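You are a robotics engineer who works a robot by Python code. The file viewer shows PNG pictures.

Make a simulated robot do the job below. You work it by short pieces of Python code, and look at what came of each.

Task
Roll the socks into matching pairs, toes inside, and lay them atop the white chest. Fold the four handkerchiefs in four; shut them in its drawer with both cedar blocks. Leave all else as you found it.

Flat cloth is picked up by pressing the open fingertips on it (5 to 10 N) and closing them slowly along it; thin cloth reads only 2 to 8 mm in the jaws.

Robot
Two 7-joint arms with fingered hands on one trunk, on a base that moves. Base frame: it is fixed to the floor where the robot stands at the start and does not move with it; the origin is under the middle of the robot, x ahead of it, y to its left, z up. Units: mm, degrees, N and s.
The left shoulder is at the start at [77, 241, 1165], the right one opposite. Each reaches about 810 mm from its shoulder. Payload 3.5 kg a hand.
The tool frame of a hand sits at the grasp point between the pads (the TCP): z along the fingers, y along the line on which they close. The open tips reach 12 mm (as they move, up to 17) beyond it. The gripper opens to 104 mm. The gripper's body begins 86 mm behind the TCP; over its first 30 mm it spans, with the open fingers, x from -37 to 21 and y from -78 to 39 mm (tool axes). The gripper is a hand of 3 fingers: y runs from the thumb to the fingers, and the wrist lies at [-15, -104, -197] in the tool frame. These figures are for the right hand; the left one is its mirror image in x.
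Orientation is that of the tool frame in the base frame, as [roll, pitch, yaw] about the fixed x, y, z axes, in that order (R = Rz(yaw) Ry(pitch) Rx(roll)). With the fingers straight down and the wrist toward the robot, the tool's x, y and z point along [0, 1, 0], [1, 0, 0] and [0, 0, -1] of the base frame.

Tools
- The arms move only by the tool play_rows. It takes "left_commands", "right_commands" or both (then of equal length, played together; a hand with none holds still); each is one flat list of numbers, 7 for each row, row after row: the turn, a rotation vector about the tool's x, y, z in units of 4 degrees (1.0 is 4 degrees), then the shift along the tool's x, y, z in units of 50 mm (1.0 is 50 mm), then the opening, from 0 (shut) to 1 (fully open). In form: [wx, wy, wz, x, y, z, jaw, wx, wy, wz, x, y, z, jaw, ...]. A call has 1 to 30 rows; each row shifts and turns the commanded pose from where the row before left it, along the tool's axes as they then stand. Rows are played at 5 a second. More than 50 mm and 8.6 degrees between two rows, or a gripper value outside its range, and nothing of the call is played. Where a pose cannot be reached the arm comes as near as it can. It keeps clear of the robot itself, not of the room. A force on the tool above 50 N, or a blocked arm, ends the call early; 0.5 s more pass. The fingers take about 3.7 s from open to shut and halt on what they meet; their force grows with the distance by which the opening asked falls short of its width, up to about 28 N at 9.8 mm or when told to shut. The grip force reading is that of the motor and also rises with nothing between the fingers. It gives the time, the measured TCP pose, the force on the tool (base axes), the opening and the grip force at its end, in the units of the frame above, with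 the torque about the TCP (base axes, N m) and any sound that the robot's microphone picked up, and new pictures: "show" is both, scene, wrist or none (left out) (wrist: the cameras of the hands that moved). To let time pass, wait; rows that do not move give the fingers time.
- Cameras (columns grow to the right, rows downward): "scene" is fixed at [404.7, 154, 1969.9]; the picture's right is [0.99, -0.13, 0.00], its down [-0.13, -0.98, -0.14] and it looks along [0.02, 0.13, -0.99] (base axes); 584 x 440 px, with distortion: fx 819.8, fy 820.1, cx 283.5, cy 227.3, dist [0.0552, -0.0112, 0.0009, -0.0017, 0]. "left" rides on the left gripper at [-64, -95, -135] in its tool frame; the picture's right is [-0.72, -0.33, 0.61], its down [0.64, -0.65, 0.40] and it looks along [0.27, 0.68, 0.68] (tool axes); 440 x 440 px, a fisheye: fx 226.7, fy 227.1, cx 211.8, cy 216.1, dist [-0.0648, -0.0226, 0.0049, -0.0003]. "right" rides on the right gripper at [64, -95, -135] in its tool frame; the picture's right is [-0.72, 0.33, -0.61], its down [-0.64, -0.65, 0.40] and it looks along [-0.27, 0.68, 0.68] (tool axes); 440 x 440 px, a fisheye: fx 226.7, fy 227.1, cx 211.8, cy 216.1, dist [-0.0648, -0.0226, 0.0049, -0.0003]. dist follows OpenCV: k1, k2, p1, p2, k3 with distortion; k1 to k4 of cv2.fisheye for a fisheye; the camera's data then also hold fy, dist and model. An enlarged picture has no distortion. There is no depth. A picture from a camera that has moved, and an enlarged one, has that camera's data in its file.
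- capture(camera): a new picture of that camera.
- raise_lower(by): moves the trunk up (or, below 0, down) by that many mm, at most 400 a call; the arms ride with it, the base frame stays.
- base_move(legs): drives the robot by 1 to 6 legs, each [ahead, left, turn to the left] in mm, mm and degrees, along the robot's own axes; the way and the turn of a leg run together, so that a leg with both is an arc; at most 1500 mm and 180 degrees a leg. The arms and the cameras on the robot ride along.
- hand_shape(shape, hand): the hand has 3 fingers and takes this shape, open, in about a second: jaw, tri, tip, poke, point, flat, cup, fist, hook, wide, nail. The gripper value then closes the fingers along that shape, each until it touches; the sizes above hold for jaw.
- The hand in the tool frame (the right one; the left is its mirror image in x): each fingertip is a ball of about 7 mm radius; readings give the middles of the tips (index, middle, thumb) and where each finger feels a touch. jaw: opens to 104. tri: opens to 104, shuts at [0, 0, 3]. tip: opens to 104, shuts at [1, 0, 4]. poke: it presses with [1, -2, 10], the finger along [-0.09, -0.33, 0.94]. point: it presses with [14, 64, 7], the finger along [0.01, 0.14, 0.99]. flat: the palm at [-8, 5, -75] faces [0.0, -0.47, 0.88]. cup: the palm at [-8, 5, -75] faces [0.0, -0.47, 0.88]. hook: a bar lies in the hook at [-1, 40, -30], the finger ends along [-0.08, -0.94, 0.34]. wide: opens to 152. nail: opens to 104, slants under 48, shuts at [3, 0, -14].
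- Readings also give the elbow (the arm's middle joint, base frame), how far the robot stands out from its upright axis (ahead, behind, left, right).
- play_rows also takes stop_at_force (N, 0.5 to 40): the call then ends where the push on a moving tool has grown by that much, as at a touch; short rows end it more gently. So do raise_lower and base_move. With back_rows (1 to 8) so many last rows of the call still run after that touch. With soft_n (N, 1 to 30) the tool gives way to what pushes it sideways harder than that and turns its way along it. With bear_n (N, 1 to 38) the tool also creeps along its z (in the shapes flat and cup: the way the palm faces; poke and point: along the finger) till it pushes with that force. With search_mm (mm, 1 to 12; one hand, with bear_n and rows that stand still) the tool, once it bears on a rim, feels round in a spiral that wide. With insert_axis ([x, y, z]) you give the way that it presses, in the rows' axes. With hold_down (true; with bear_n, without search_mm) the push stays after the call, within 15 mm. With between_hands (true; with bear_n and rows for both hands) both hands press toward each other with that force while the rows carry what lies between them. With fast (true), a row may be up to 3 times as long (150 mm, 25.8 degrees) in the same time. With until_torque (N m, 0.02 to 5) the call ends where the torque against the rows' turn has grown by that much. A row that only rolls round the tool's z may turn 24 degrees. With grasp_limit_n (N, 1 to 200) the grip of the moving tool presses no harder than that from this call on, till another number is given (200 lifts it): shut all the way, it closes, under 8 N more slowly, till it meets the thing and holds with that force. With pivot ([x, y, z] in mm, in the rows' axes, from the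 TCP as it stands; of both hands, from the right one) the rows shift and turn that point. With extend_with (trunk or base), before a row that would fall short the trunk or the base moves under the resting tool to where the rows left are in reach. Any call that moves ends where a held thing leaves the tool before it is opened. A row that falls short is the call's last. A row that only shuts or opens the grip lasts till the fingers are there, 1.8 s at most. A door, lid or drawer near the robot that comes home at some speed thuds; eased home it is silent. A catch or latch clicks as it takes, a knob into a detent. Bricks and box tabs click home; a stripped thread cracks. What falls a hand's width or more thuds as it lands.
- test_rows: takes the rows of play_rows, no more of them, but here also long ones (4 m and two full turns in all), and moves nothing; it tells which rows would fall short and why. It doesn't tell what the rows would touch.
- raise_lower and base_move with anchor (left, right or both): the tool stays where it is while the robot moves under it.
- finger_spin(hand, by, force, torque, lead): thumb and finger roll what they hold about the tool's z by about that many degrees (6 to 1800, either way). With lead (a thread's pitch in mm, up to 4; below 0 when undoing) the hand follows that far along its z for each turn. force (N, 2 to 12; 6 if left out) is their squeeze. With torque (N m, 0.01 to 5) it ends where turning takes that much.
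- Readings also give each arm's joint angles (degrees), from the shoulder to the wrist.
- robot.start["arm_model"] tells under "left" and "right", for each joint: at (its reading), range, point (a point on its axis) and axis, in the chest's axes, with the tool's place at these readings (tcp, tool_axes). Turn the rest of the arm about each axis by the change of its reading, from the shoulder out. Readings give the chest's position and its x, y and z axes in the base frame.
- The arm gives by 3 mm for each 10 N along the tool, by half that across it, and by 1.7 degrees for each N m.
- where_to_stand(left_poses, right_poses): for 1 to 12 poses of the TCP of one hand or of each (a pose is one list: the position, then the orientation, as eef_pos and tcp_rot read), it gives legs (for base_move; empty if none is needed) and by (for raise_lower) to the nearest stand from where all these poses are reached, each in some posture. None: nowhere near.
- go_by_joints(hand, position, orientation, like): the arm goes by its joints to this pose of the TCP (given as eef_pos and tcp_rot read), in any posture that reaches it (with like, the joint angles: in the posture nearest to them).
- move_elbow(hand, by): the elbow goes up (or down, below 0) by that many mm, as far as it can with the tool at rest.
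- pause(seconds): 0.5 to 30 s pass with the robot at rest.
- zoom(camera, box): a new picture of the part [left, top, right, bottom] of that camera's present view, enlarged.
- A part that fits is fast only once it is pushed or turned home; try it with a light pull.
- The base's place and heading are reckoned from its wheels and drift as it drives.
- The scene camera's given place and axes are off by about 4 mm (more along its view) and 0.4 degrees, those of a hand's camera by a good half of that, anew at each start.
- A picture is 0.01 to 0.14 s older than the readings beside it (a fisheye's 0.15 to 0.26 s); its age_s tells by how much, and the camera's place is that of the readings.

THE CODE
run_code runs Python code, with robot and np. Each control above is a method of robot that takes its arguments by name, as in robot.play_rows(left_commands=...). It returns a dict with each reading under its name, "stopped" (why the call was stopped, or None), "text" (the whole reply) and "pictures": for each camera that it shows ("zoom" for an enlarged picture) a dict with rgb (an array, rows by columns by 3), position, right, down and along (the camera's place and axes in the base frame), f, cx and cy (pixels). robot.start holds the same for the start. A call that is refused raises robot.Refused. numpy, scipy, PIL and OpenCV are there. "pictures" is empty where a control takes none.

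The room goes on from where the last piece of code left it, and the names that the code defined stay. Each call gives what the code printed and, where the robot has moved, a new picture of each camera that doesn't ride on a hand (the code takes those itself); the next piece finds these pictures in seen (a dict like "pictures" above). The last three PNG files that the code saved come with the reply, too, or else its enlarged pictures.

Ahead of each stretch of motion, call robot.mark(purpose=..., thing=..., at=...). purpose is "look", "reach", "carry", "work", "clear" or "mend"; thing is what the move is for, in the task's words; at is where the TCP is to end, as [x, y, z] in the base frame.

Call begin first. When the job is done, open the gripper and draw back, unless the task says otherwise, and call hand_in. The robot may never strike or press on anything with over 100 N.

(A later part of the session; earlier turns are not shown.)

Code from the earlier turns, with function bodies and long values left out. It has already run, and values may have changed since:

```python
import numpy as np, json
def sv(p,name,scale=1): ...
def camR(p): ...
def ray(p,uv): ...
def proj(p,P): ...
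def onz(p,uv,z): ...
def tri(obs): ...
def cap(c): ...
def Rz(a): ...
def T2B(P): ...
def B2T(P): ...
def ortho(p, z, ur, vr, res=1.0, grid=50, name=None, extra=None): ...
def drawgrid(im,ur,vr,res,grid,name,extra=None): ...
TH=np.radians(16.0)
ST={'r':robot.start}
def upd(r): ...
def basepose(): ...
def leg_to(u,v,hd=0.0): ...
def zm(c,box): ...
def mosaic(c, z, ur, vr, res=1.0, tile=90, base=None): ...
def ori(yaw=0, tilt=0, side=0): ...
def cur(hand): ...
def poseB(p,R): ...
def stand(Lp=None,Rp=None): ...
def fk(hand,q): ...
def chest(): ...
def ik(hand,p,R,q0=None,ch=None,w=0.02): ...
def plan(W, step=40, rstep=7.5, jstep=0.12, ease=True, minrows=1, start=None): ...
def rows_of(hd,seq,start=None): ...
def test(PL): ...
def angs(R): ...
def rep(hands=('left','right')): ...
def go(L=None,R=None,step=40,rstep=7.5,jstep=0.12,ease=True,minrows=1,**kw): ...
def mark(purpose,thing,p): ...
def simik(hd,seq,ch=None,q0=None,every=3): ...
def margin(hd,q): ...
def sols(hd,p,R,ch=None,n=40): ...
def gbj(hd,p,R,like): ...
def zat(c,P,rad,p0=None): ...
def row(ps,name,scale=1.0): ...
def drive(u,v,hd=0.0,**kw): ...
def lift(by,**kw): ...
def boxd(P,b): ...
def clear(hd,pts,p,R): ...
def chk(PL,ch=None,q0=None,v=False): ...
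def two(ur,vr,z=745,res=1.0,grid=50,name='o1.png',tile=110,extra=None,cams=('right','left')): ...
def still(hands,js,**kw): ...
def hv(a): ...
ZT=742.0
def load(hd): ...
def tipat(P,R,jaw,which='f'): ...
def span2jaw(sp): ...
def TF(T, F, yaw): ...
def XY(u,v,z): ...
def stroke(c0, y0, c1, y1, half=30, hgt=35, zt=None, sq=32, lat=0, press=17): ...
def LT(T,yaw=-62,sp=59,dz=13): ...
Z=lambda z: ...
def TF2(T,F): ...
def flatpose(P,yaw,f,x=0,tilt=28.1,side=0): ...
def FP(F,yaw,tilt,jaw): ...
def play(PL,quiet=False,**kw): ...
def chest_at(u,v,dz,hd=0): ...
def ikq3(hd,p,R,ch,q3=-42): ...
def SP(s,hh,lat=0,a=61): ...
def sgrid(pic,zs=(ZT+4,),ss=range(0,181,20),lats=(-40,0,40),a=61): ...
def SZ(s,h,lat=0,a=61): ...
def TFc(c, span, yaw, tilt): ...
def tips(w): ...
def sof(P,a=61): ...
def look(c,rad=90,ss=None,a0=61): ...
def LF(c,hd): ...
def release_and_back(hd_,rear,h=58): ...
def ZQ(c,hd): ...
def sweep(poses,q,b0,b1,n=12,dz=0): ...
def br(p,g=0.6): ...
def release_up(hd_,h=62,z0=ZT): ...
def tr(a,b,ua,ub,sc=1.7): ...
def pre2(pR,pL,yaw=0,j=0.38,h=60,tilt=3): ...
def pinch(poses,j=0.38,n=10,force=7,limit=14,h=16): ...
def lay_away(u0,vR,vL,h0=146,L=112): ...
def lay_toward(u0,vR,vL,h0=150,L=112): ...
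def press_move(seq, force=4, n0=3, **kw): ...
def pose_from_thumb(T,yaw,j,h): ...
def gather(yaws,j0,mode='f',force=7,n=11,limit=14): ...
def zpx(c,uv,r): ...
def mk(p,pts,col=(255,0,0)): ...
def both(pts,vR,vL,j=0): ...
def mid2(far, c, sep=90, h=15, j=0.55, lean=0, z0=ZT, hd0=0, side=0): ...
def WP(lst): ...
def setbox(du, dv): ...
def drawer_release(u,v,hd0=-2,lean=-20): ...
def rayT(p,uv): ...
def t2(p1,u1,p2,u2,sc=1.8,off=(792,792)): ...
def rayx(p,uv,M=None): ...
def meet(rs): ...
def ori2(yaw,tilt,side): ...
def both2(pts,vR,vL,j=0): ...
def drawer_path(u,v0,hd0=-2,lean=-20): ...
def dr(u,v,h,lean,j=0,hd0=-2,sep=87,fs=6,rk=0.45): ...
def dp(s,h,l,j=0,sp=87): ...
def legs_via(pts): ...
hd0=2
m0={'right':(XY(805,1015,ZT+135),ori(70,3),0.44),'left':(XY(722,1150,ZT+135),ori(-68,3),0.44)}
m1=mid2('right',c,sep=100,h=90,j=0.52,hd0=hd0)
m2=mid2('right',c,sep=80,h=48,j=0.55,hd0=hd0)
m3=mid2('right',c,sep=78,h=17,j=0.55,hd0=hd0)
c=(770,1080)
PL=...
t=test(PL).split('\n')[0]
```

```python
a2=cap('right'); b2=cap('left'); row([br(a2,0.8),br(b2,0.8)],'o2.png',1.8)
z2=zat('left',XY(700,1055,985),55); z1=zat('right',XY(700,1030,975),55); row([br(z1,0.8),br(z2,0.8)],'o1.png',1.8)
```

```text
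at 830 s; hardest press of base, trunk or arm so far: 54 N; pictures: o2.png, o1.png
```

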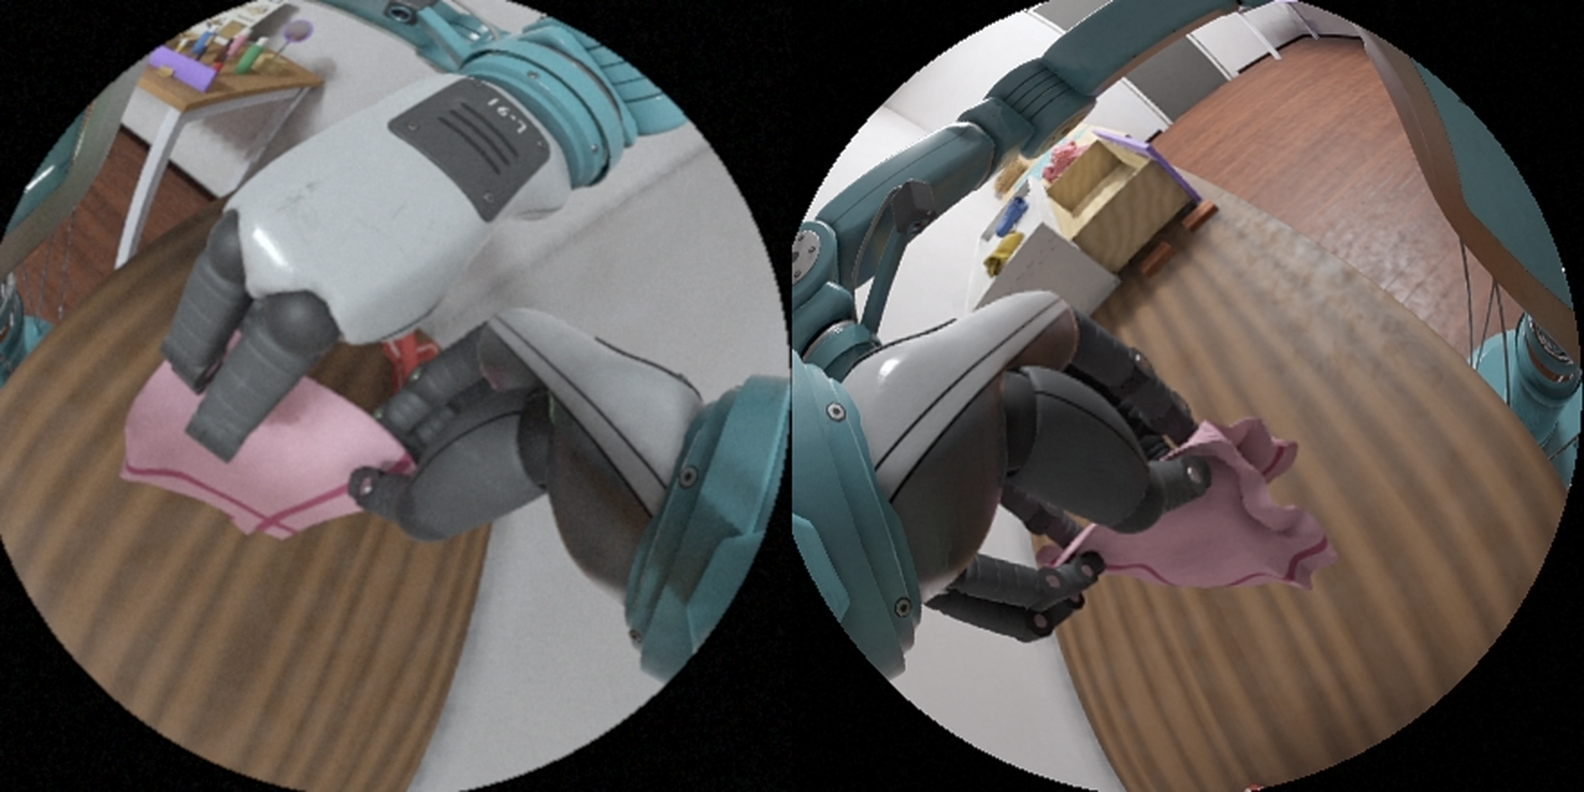

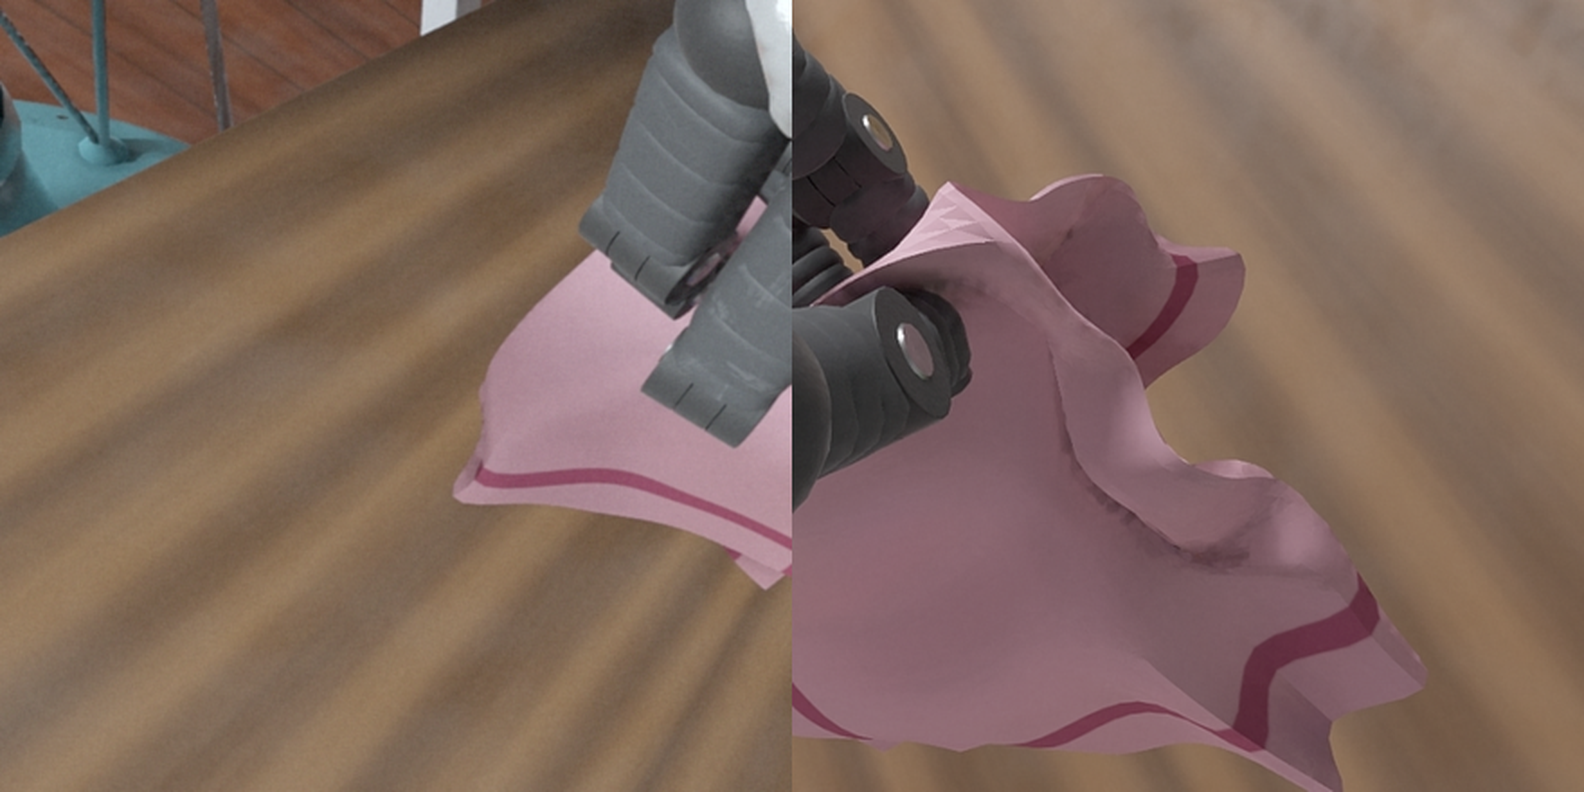

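```python
legs=legs_via([(175,620,-3),(160,60,-2.5)]); print(legs)
mark('carry','pink handkerchief',XY(668,5,1031))
r=upd(robot.base_move(legs=legs)); b=basepose(); print(B2T([b[0],b[1],0])[:2],b[2]-np.degrees(TH),r['stopped']); rep()
two((460,800),(-220,380),z=770,res=1.0,name='o1.png')
```

```text
[[-76.31420485258782, -487.2285414246201, 3.0999999999999996], [11.885026174678348, -560.0747683593926, 0.5]]
[163.56  52.34] -3.8000000000000007 None
left p [ 591.3   23.5 1029.8] yaw/tilt/side [-93.4  -0.7   0. ] F [-0.1  1.1  0. ] w 11.9 grip 13.6 tips [[-5.8, 9.0, 1.6], [11.3, 10.9, 3.1], [-0.9, -5.3, 0.3]] q [100.2, 28.6, -79.5, 105.1, 102.2, -65.0, -13.9] elb [ 539.  389. 1176.]
right p [ 669.3   19.6 1031.7] yaw/tilt/side [86.6 -0.4 -0.1] F [0.6 0.9 0.3] w 12.6 grip 13.3 tips [[5.3, 9.1, 2.1], [-10.4, 11.2, 1.7], [1.7, -6.1, -0.6]] q [95.2, 21.1, -71.8, 83.2, 102.0, -74.0, -29.7] elb [ 508. -293. 1155.]
t 836.2 stopped None []
at 837 s; hardest press of base, trunk or arm so far: 54 N; pictures: scene, o1.png
```

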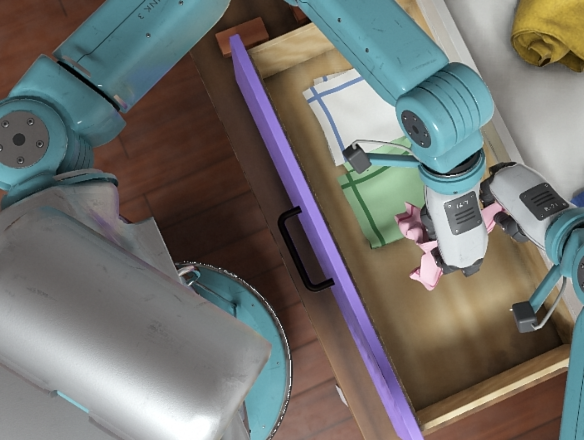

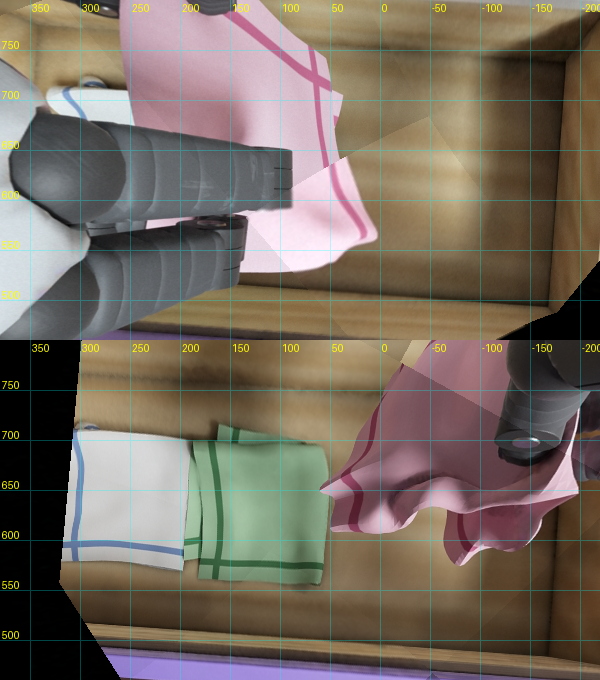

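```python
setbox(-50,-38)
z3=zm('scene',[375,180,515,320]); row([z3],'o2.png',1.8)
P=XY(625,22,985); z1=zat('right',P,85); z2=zat('left',P,85); row([br(z1,0.8),br(z2,0.7)],'o1.png',1.8)
```

```text
at 838 s; hardest press of base, trunk or arm so far: 54 N; pictures: o2.png, o1.png
```

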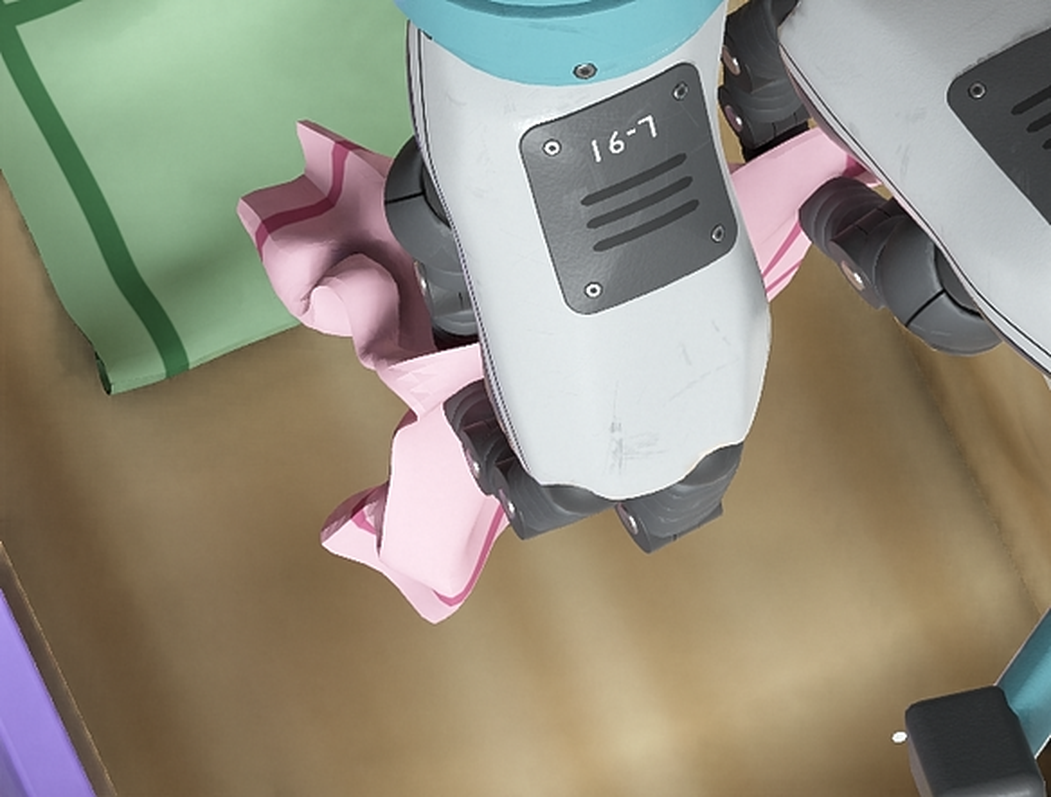

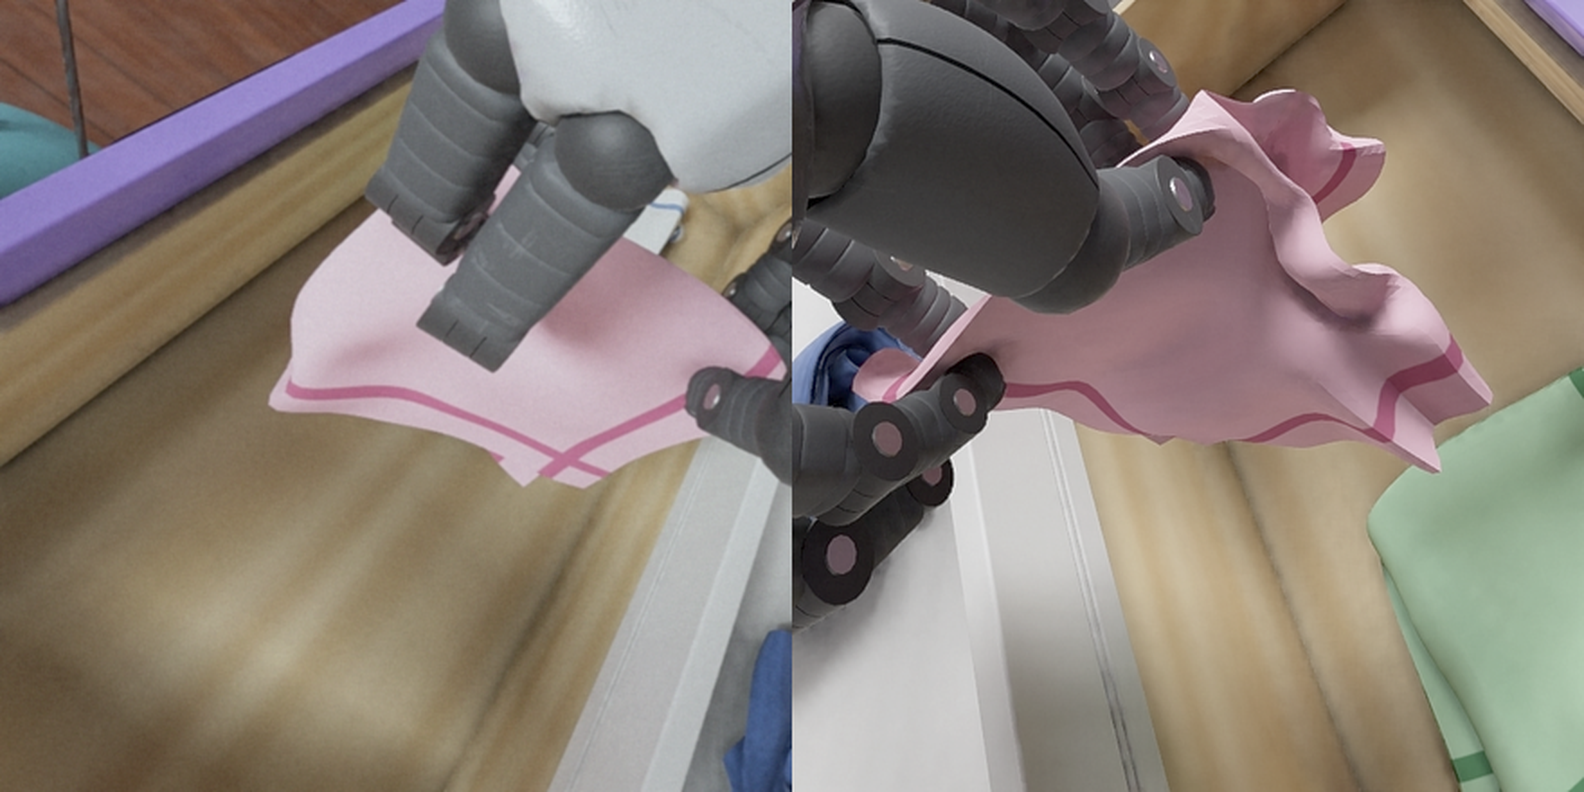

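```python
d=hv(-93)
def dp(s,h,l,j=0,sp=81,rk=0.15): return dr(633+s*d[0],140+s*d[1],h,l,j=j,hd0=-3,sep=sp,rk=rk)
pts=[dp(10,200,0),dp(0,135,0),dp(12,110,-3),dp(40,97,-6),dp(75,84,-10),dp(115,62,-15),dp(150,38,-18),dp(175,23,-20)]
PL=plan(WP(pts),step=14); q=chk(PL); t=test(PL).split('\n')[0]; print(t)
PL2=plan(WP([dp(187,21,-20,0.24),dp(201,38,-15,0.3),dp(195,110,-6,0.3,90),dp(170,215,0,0.3,104)]),step=24,jstep=0.05,start={h:PL[h][-1] for h in PL}); chk(PL2,q0=q)
```

```text
right rows 34 ikerr 0.0 jmargin 27 clear ('cam-sideR', 15, 33) q [ 70.  31. -81.  84.  93. -48. -53.] elb [ 454. -339. 1037.]
left rows 34 ikerr 0.0 jmargin 27 clear ('cam-front', 15, 33) q [ 81.   4. -97.  81.  77. -63. -11.] elb [ 541.  264. 1070.]
every row is in reach
right rows 16 ikerr 0.0 jmargin 49 clear ('cam-sideR', 5, 5) q [ 91.  32. -76.  92.  99. -66. -36.] elb [ 482. -344. 1133.]
left rows 16 ikerr 0.0 jmargin 25 clear ('cam-front', 14, 2) q [ 92.  21. -79. 105.  89. -63.  -7.] elb [ 549.  349. 1134.]
at 838 s; hardest press of base, trunk or arm so far: 54 N; pictures: scene
```

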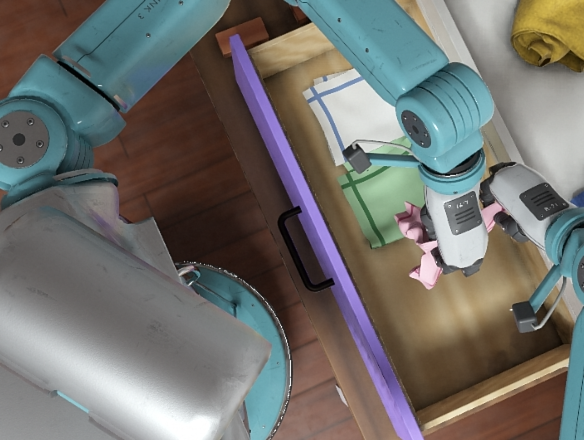

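```python
mark('carry','pink handkerchief',PL['right'][-1][0]); play(PL)
a2=cap('right'); b2=cap('left'); row([br(a2,0.7),br(b2,0.7)],'o1.png',1.8)
z3=zm('scene',[340,190,500,350]); row([z3],'o2.png',1.6)
```

```text
right p [663.9 -36.5 790. ] yaw/tilt/side [87.1  2.9 -6. ] F [-1.   0.9  1.2] w 12.6 grip 14.1 tips [[5.3, 9.1, 2.1], [-10.4, 11.2, 1.7], [1.7, -6.1, -0.6]] q [70.1, 31.2, -81.1, 83.8, 92.8, -48.2, -52.5] elb [ 454. -339. 1037.]
left p [582.4 -32.  790.1] yaw/tilt/side [-93.2 -20.2  -0.4] F [1.6 1.2 0.3] w 11.5 grip 14.3 tips [[-5.8, 9.0, 1.6], [11.3, 10.9, 3.1], [-0.3, -5.2, -0.1]] q [81.4, 4.3, -96.9, 81.0, 77.2, -63.0, -11.3] elb [ 541.  264. 1070.]
t 846.0 stopped None []
at 846 s; hardest press of base, trunk or arm so far: 54 N; pictures: scene, o1.png, o2.png
```

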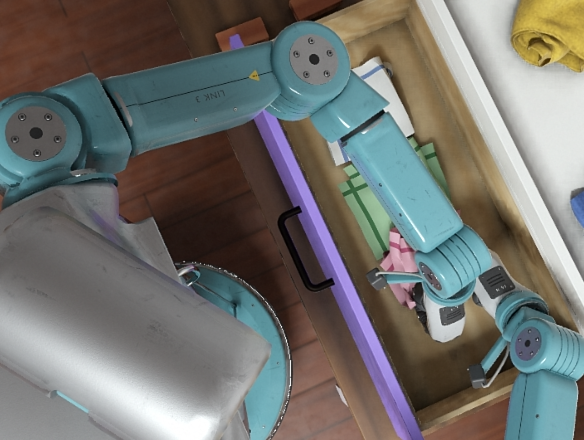

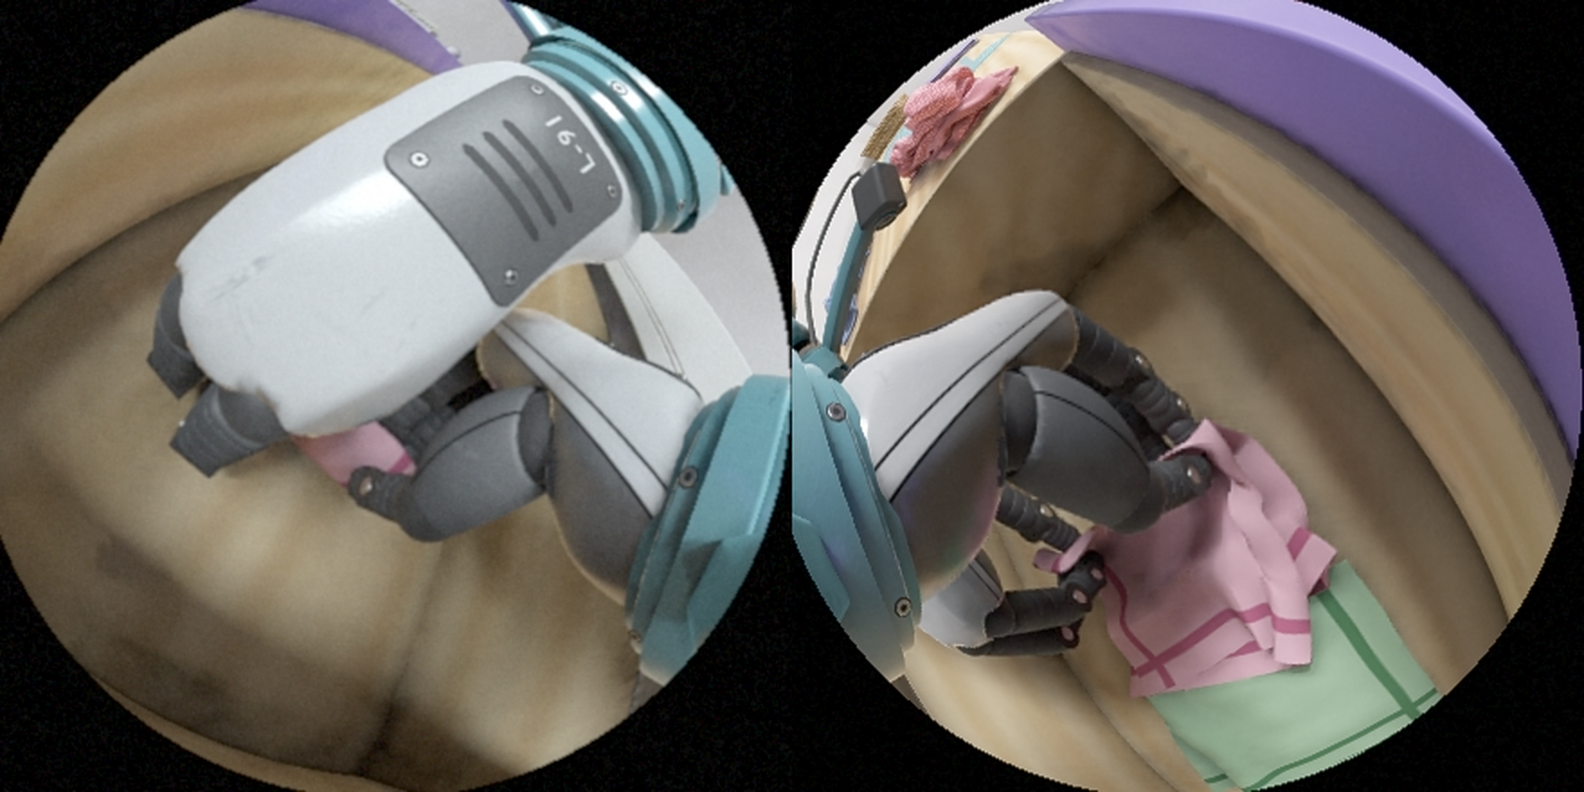

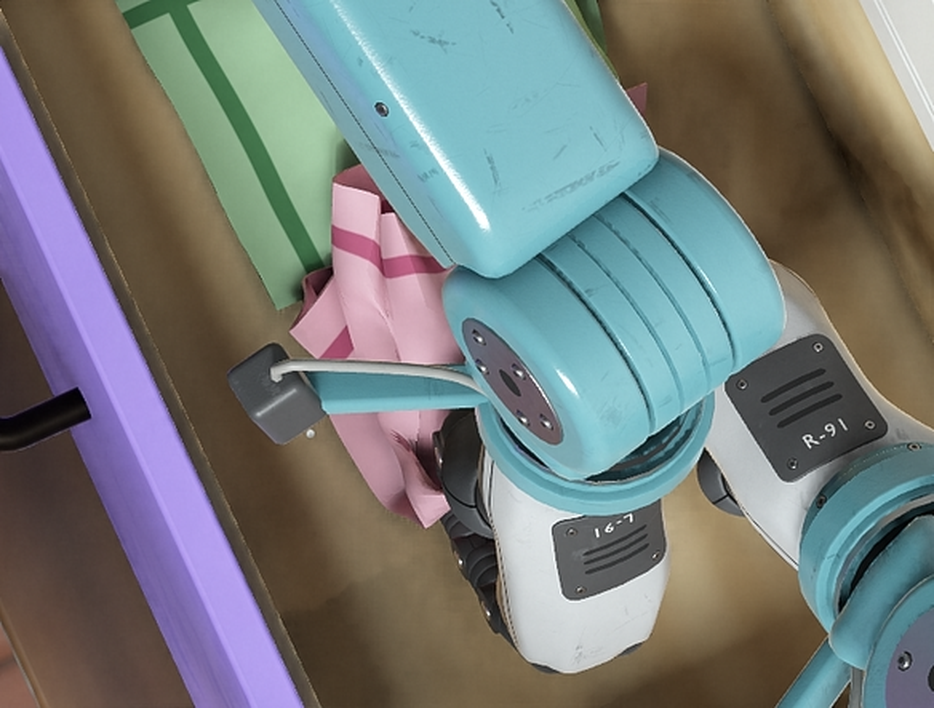

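```python
PL=plan(WP([dp(187,21,-20,0.24),dp(201,38,-15,0.3),dp(195,110,-6,0.3,90),dp(150,215,0,0.3,104)]),step=24,jstep=0.05); t=test(PL).split('\n')[0]; print(t)
if t.startswith('every'):
    mark('clear','pink handkerchief',PL['right'][-1][0]); play(PL)
    two((520,740),(-110,130),z=774,res=0.4)
    z3=zm('scene',[350,190,510,350]); row([z3],'o2.png',1.5)
```

```text
every row is in reach
right p [677.  -12.7 980.6] yaw/tilt/side [87.   0.2 -6.3] F [0.1 0.9 0.8] w 31.5 grip 0.0 tips [[5.5, 22.4, 3.9], [-11.0, 22.4, 4.0], [-0.2, -24.0, 2.5]] q [90.9, 28.9, -76.1, 90.6, 97.6, -65.2, -34.6] elb [ 490. -331. 1133.]
left p [572.2  -7.4 980.2] yaw/tilt/side [-93.   -0.    0.1] F [-0.6  0.6 -0.2] w 30.1 grip 0.1 tips [[-5.5, 21.9, 4.4], [11.2, 23.1, 3.8], [0.0, -23.8, 3.2]] q [91.4, 24.4, -78.9, 107.6, 90.3, -62.9, -7.9] elb [ 545.  368. 1133.]
t 849.7 stopped None []
at 850 s; hardest press of base, trunk or arm so far: 54 N; pictures: scene, o1.png, o2.png
```

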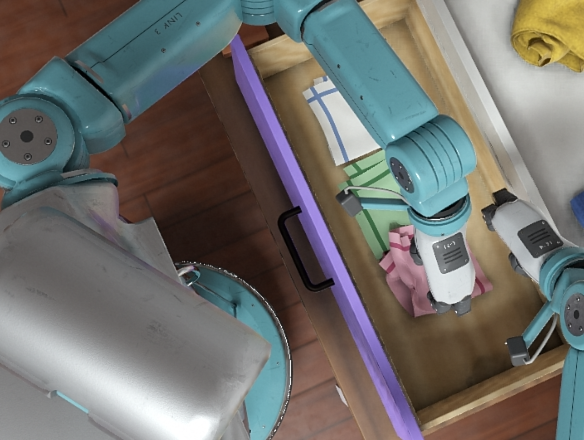

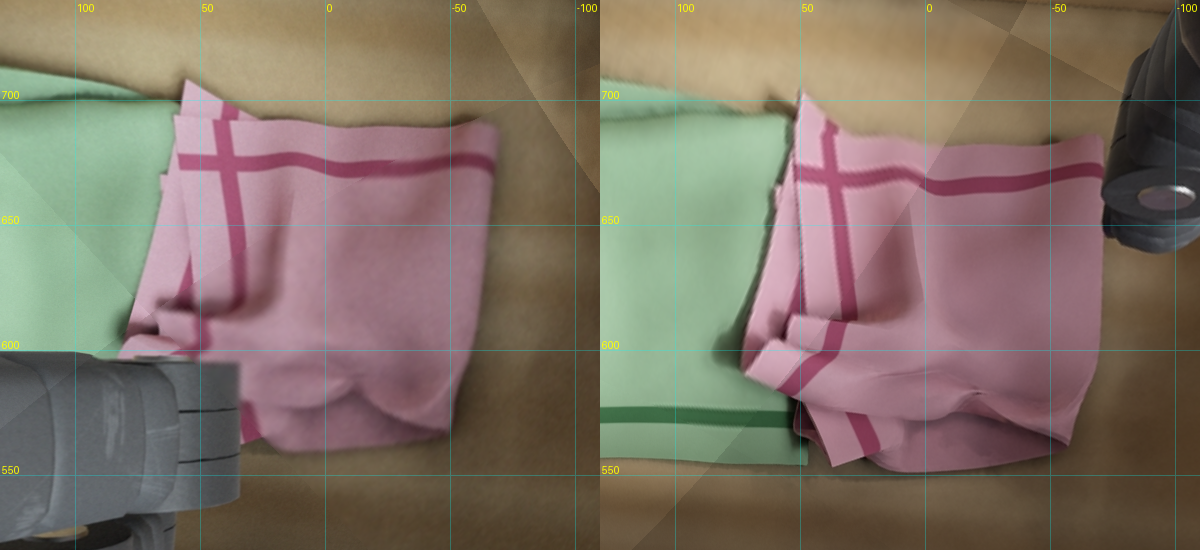

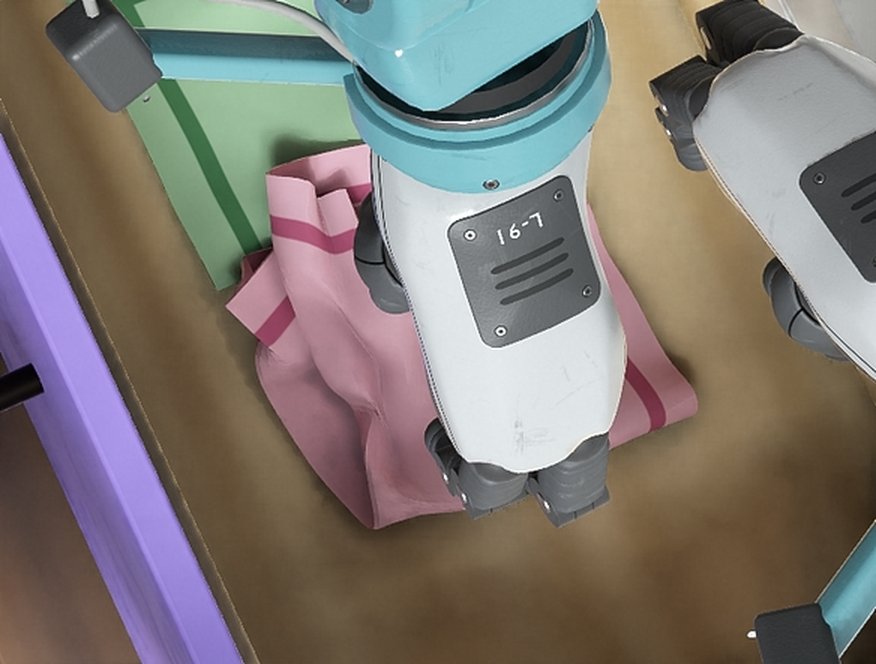

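```python
P=XY(610,10,778); z1=zat('right',P,80); z2=zat('left',P,80); row([br(z1,0.7),br(z2,0.7)],'o1.png',1.8)
```

```text
at 850 s; hardest press of base, trunk or arm so far: 54 N; pictures: o1.png
```

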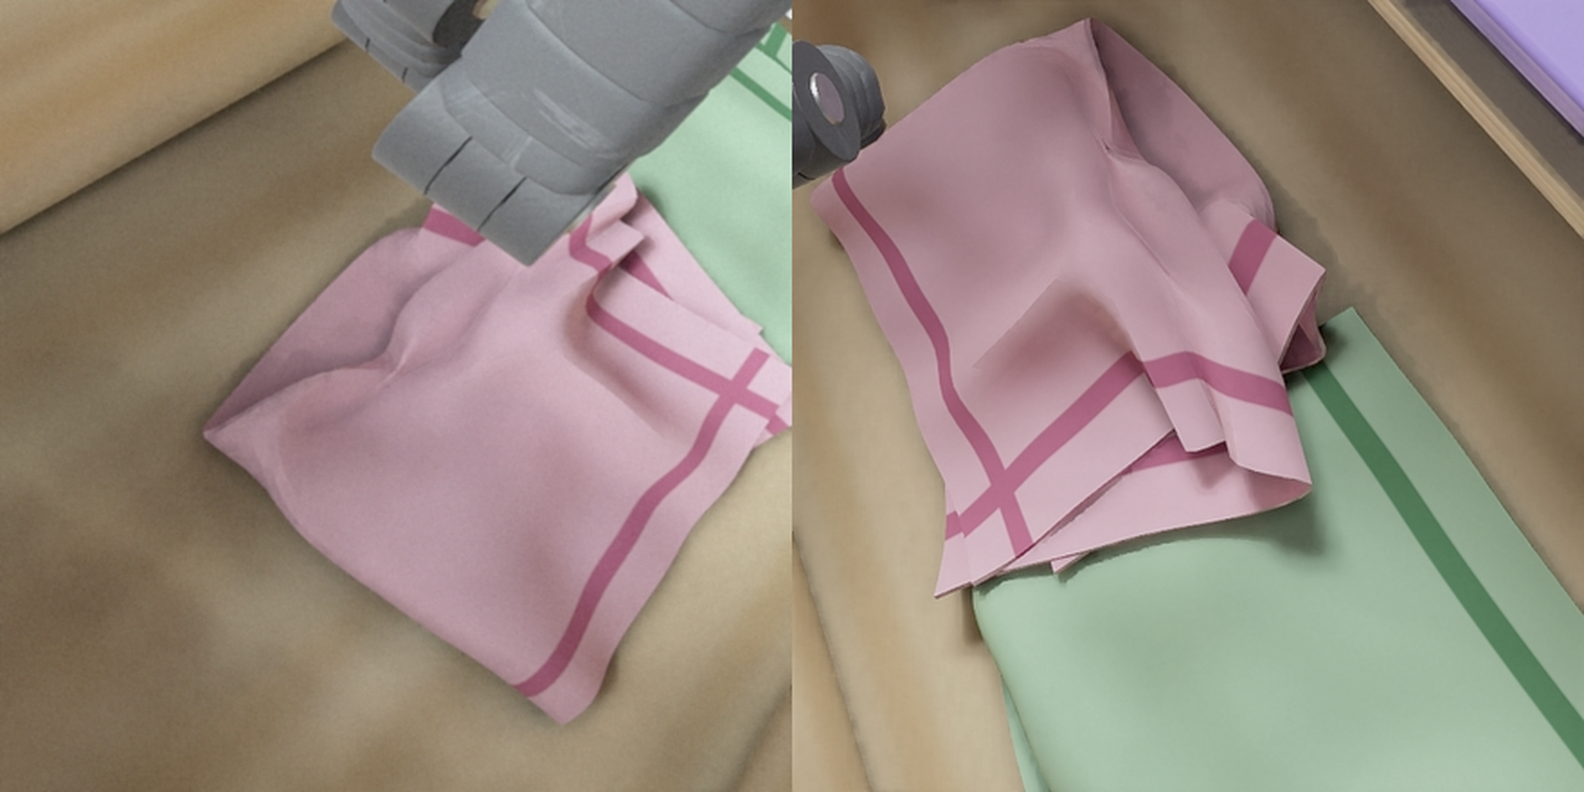

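```python
for nm,u1,u2 in (('ripple end',(643,238),(1186,452)),('tube top',(638,200),(1232,463)),('cross',(733,391),(1001,488)),('near right corner',(204,433),(1089,20)),('kink',(392,368),(1110,148)),('far right',(527,690),(838,180)),('stripe low',(432,210),(1260,225)),('tab',(763,330),(1057,572))):
    print(nm,tr(z1,z2,u1,u2,1.8))
```

```text
ripple end (array([613.,  57., 790.]), array([3.2, 3.2]))
tube top (array([603.,  64., 795.]), array([3.5, 3.5]))
cross (array([672.,  38., 774.]), array([3., 3.]))
near right corner (array([565., -52., 782.]), array([3.6, 3.6]))
kink (array([584., -16., 781.]), array([4., 4.]))
far right (array([673., -67., 775.]), array([1., 1.]))
stripe low (array([562.,  24., 788.]), array([3.9, 3.9]))
tab (array([667.,  62., 778.]), array([3.5, 3.5]))
at 850 s; hardest press of base, trunk or arm so far: 54 N; pictures: none, as the robot has not moved
```

```python
q={h:ST['r'][h+'_joint angles'] for h in ('right','left')}
poses={h:(cur(h)[0],cur(h)[1],0) for h in ('right','left')}
sweep(poses,q,(163,52,-3.8),(200,1390,-3.8),n=30)
mark('reach','red handkerchief',XY(860,1475,800))
drive(200,1390,-3.8)
W={'right':[(XY(770,1290,950),ori(45,4),0.4),(XY(830,1330,900),ori(5,6),0.45)],'left':[(XY(700,1430,950),ori(-55,4),0.4),(XY(800,1540,900),ori(-15,6),0.45)]}
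PL=plan(W,step=30,rstep=7.5,jstep=0.06); chk(PL); t=test(PL).split('\n')[0]; print(t)
if t.startswith('every'):
    play(PL); two((800,1100),(1250,1620),z=748,res=0.5)
    a2=cap('right'); b2=cap('left'); row([br(a2,0.8),br(b2,0.8)],'o2.png',1.8)
```

```text
right sweep ('hand-chest', 77, np.float64(0.31)) end [ 714. 1325.  981.]
left sweep ('hand-front', 135, np.float64(0.0)) end [ 609. 1331.  980.]
base [ 205.18 1378.75] -4.9 stopped None
right rows 13 ikerr 0.0 jmargin 35 clear ('hand-table', 207, 12) q [ 83.  12. -82.  79.  37. -68.  63.] elb [ 546. 1076. 1088.]
left rows 13 ikerr 0.0 jmargin 28 clear ('hand-table', 207, 12) q [ 77.  50. -77. 107.  42. -61.  54.] elb [ 519. 1813. 1093.]
every row is in reach
right p [ 830.1 1329.9  899.8] yaw/tilt/side [4.9 6.2 0.1] F [0.1 0.8 0.5] w 46.5 grip 0.0 tips [[5.9, 29.9, 4.1], [-11.9, 31.1, 4.0], [-0.1, -30.9, 3.0]] q [84.7, 12.8, -84.5, 79.2, 37.8, -67.0, 64.1] elb [ 547. 1074. 1094.]
left p [ 799.6 1540.7  900.1] yaw/tilt/side [-14.9   5.8   0. ] F [-0.1  1.1  0.2] w 45.8 grip 0.1 tips [[-6.0, 30.2, 4.6], [11.7, 30.9, 4.2], [-0.3, -30.8, 3.3]] q [77.5, 50.3, -77.2, 106.6, 42.6, -61.2, 53.6] elb [ 519. 1813. 1093.]
t 859.4 stopped None []
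at 859 s; hardest press of base, trunk or arm so far: 54 N; pictures: scene, o1.png, o2.png
```

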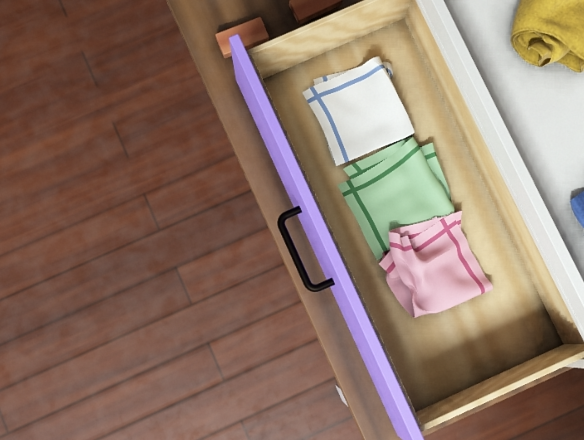

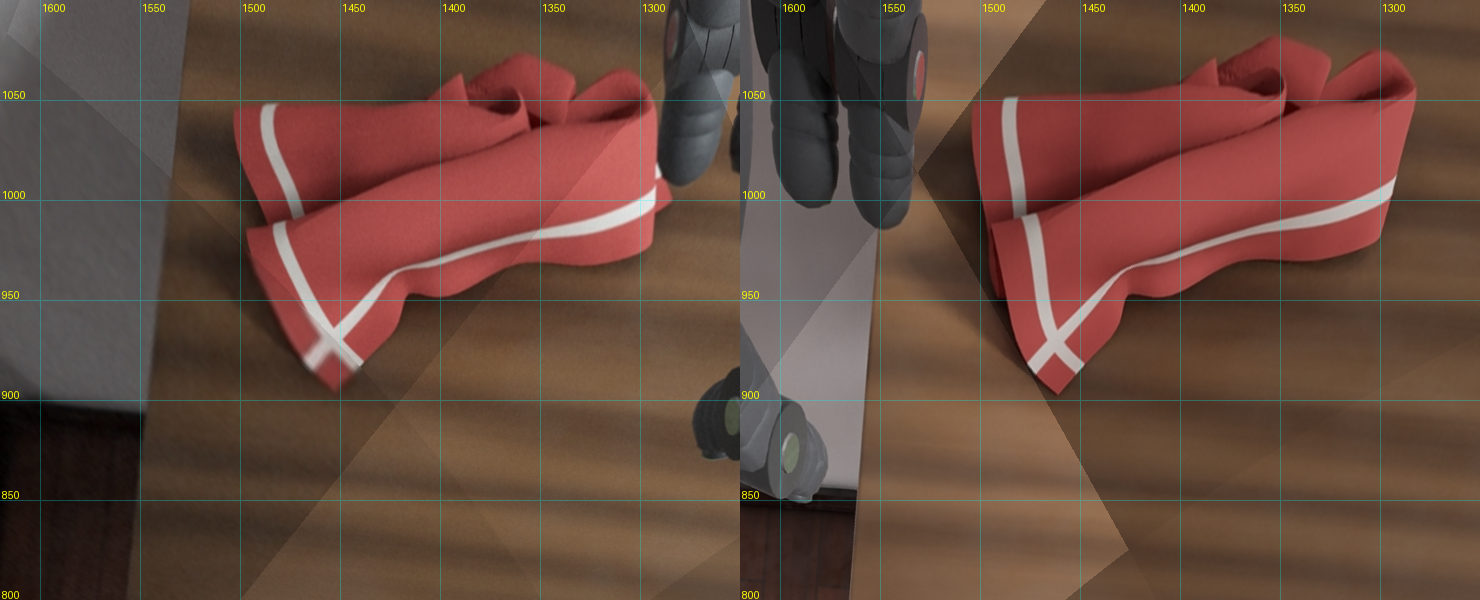

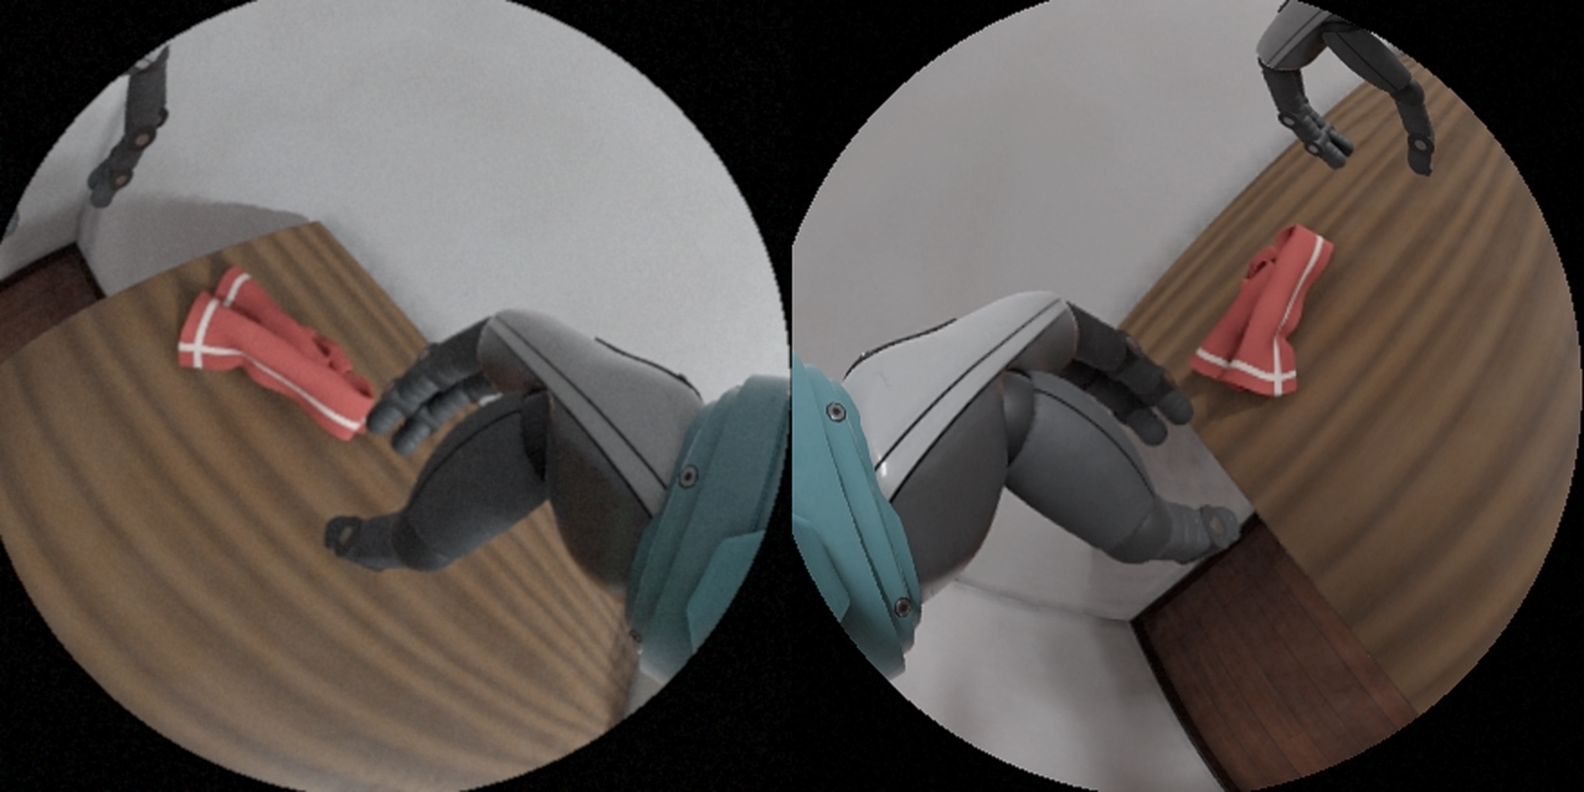

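```python
P=XY(975,1440,755); z1=zat('right',P,95); z2=zat('left',P,95); row([br(z1,0.7),br(z2,0.7)],'o1.png',1.8)
```

```text
at 859 s; hardest press of base, trunk or arm so far: 54 N; pictures: o1.png
```

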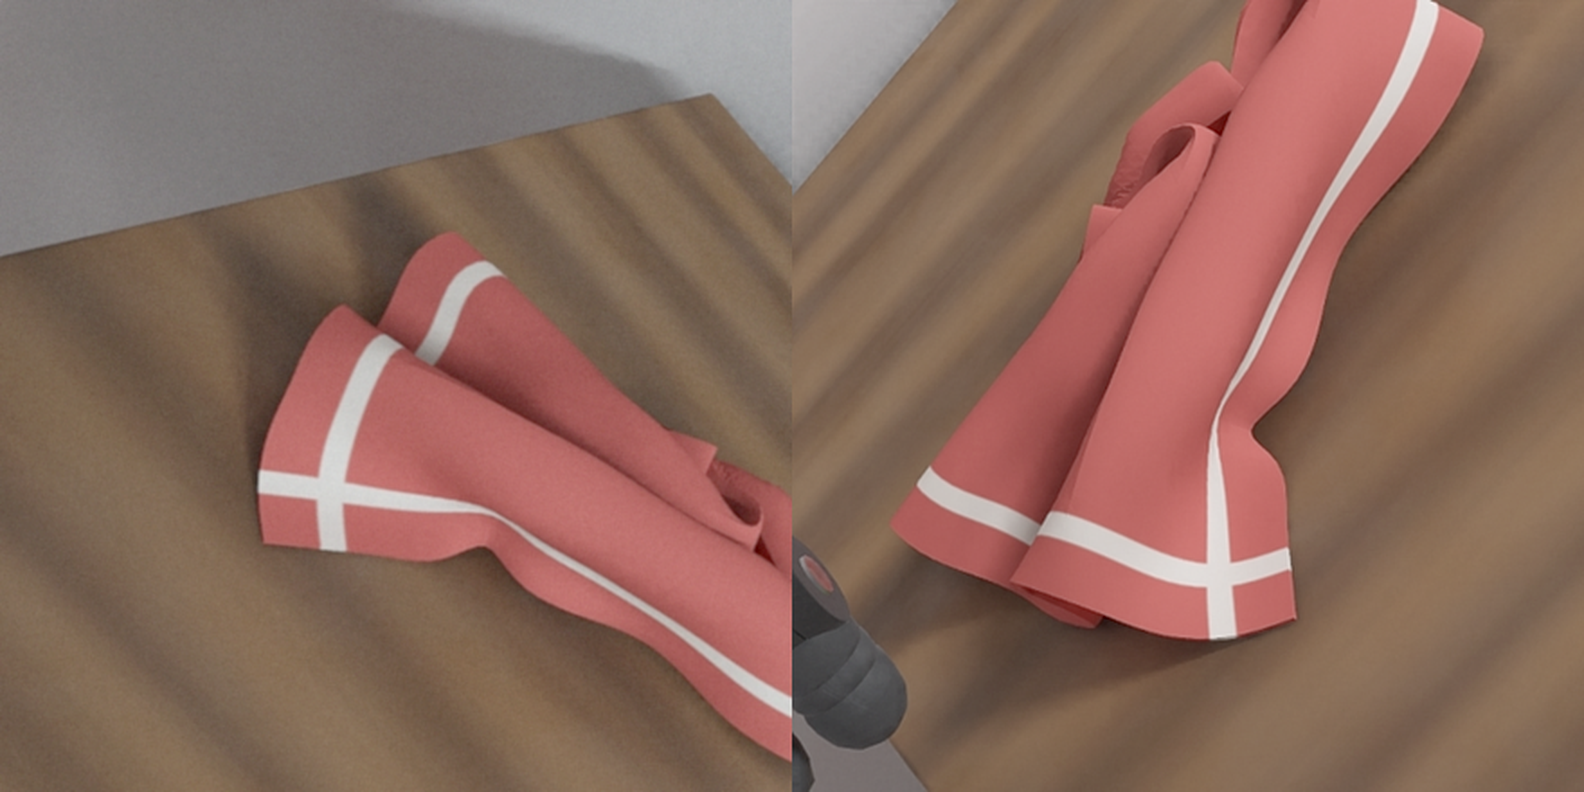

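```python
for nm,u1,u2 in (('tip',(264,543),(1295,617)),('cross',(331,489),(1220,574)),('s left',(259,482),(1222,638)),('s near',(333,550),(1289,558)),('roll top edge',(342,306),(1012,582)),('roll stripe',(390,342),(1046,524)),('2nd roll',(450,234),(891,527)),('hump',(485,547),(1252,430))):
    print(nm,tr(z1,z2,u1,u2,1.8))
```

```text
tip (array([ 921., 1458.,  724.]), array([0.4, 0.4]))
cross (array([ 948., 1459.,  727.]), array([0.1, 0.1]))
s left (array([ 935., 1472.,  724.]), array([0.3, 0.3]))
s near (array([ 935., 1445.,  724.]), array([0.6, 0.6]))
roll top edge (array([ 981., 1495.,  752.]), array([0.5, 0.5]))
roll stripe (array([ 978., 1477.,  758.]), array([0.7, 0.7]))
2nd roll (array([1049., 1504.,  745.]), array([0.9, 0.9]))
hump (array([ 976., 1419.,  722.]), array([0.9, 0.9]))
at 859 s; hardest press of base, trunk or arm so far: 54 N; pictures: none, as the robot has not moved
```

```python
mark('reach','red handkerchief',XY(953,1466,762))
drive(270,1340,-4)
PLf=XY(953,1466,762)
W={'left':[(PLf+XY(-5,0,70),ori(8,0),0.57),(PLf+XY(0,0,32),ori(12,0),0.57)],'right':[(XY(860,1265,890),ori(15,4),0.42),(XY(840,1255,880),ori(15,4),0.4)]}
PL=plan(W,step=22,rstep=7.5,jstep=0.06); chk(PL); t=test(PL).split('\n')[0]; print(t)
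if t.startswith('every'):
    play(PL); two((860,1100),(1350,1560),z=744,res=0.5)
    z1=zat('right',PLf,80); z2=zat('left',PLf,70); row([br(z1,0.7),br(z2,0.7)],'o2.png',1.8)
```

```text
base [ 267.05 1346.35] -4.0 stopped None
left rows 9 ikerr 0.0 jmargin 42 clear ('hand-table', 104, 8) q [ 75.  19. -80.  60.  34. -63.  68.] elb [ 635. 1632. 1048.]
right rows 9 ikerr 0.0 jmargin 37 clear ('hand-table', 188, 8) q [ 82.  27. -86.  97.  40. -64.  59.] elb [ 587.  969. 1086.]
every row is in reach
left p [ 953.5 1465.6  793.5] yaw/tilt/side [11.8  0.  -0.2] F [-0.1  0.9  0. ] w 58.4 grip 0.0 tips [[-6.0, 35.9, 3.3], [12.4, 37.0, 3.5], [-0.4, -36.8, 3.7]] q [74.4, 19.1, -79.2, 60.0, 34.2, -62.3, 67.9] elb [ 635. 1632. 1048.]
right p [ 840.8 1255.1  880.1] yaw/tilt/side [15.1  4.2  0.1] F [0.4 1.  0.5] w 42.3 grip 0.0 tips [[5.8, 28.0, 3.3], [-11.2, 27.7, 4.1], [-0.2, -29.5, 2.6]] q [81.3, 27.0, -84.8, 96.5, 39.9, -63.8, 58.2] elb [ 587.  969. 1083.]
t 863.1 stopped None []
at 863 s; hardest press of base, trunk or arm so far: 54 N; pictures: scene, o1.png, o2.png
```

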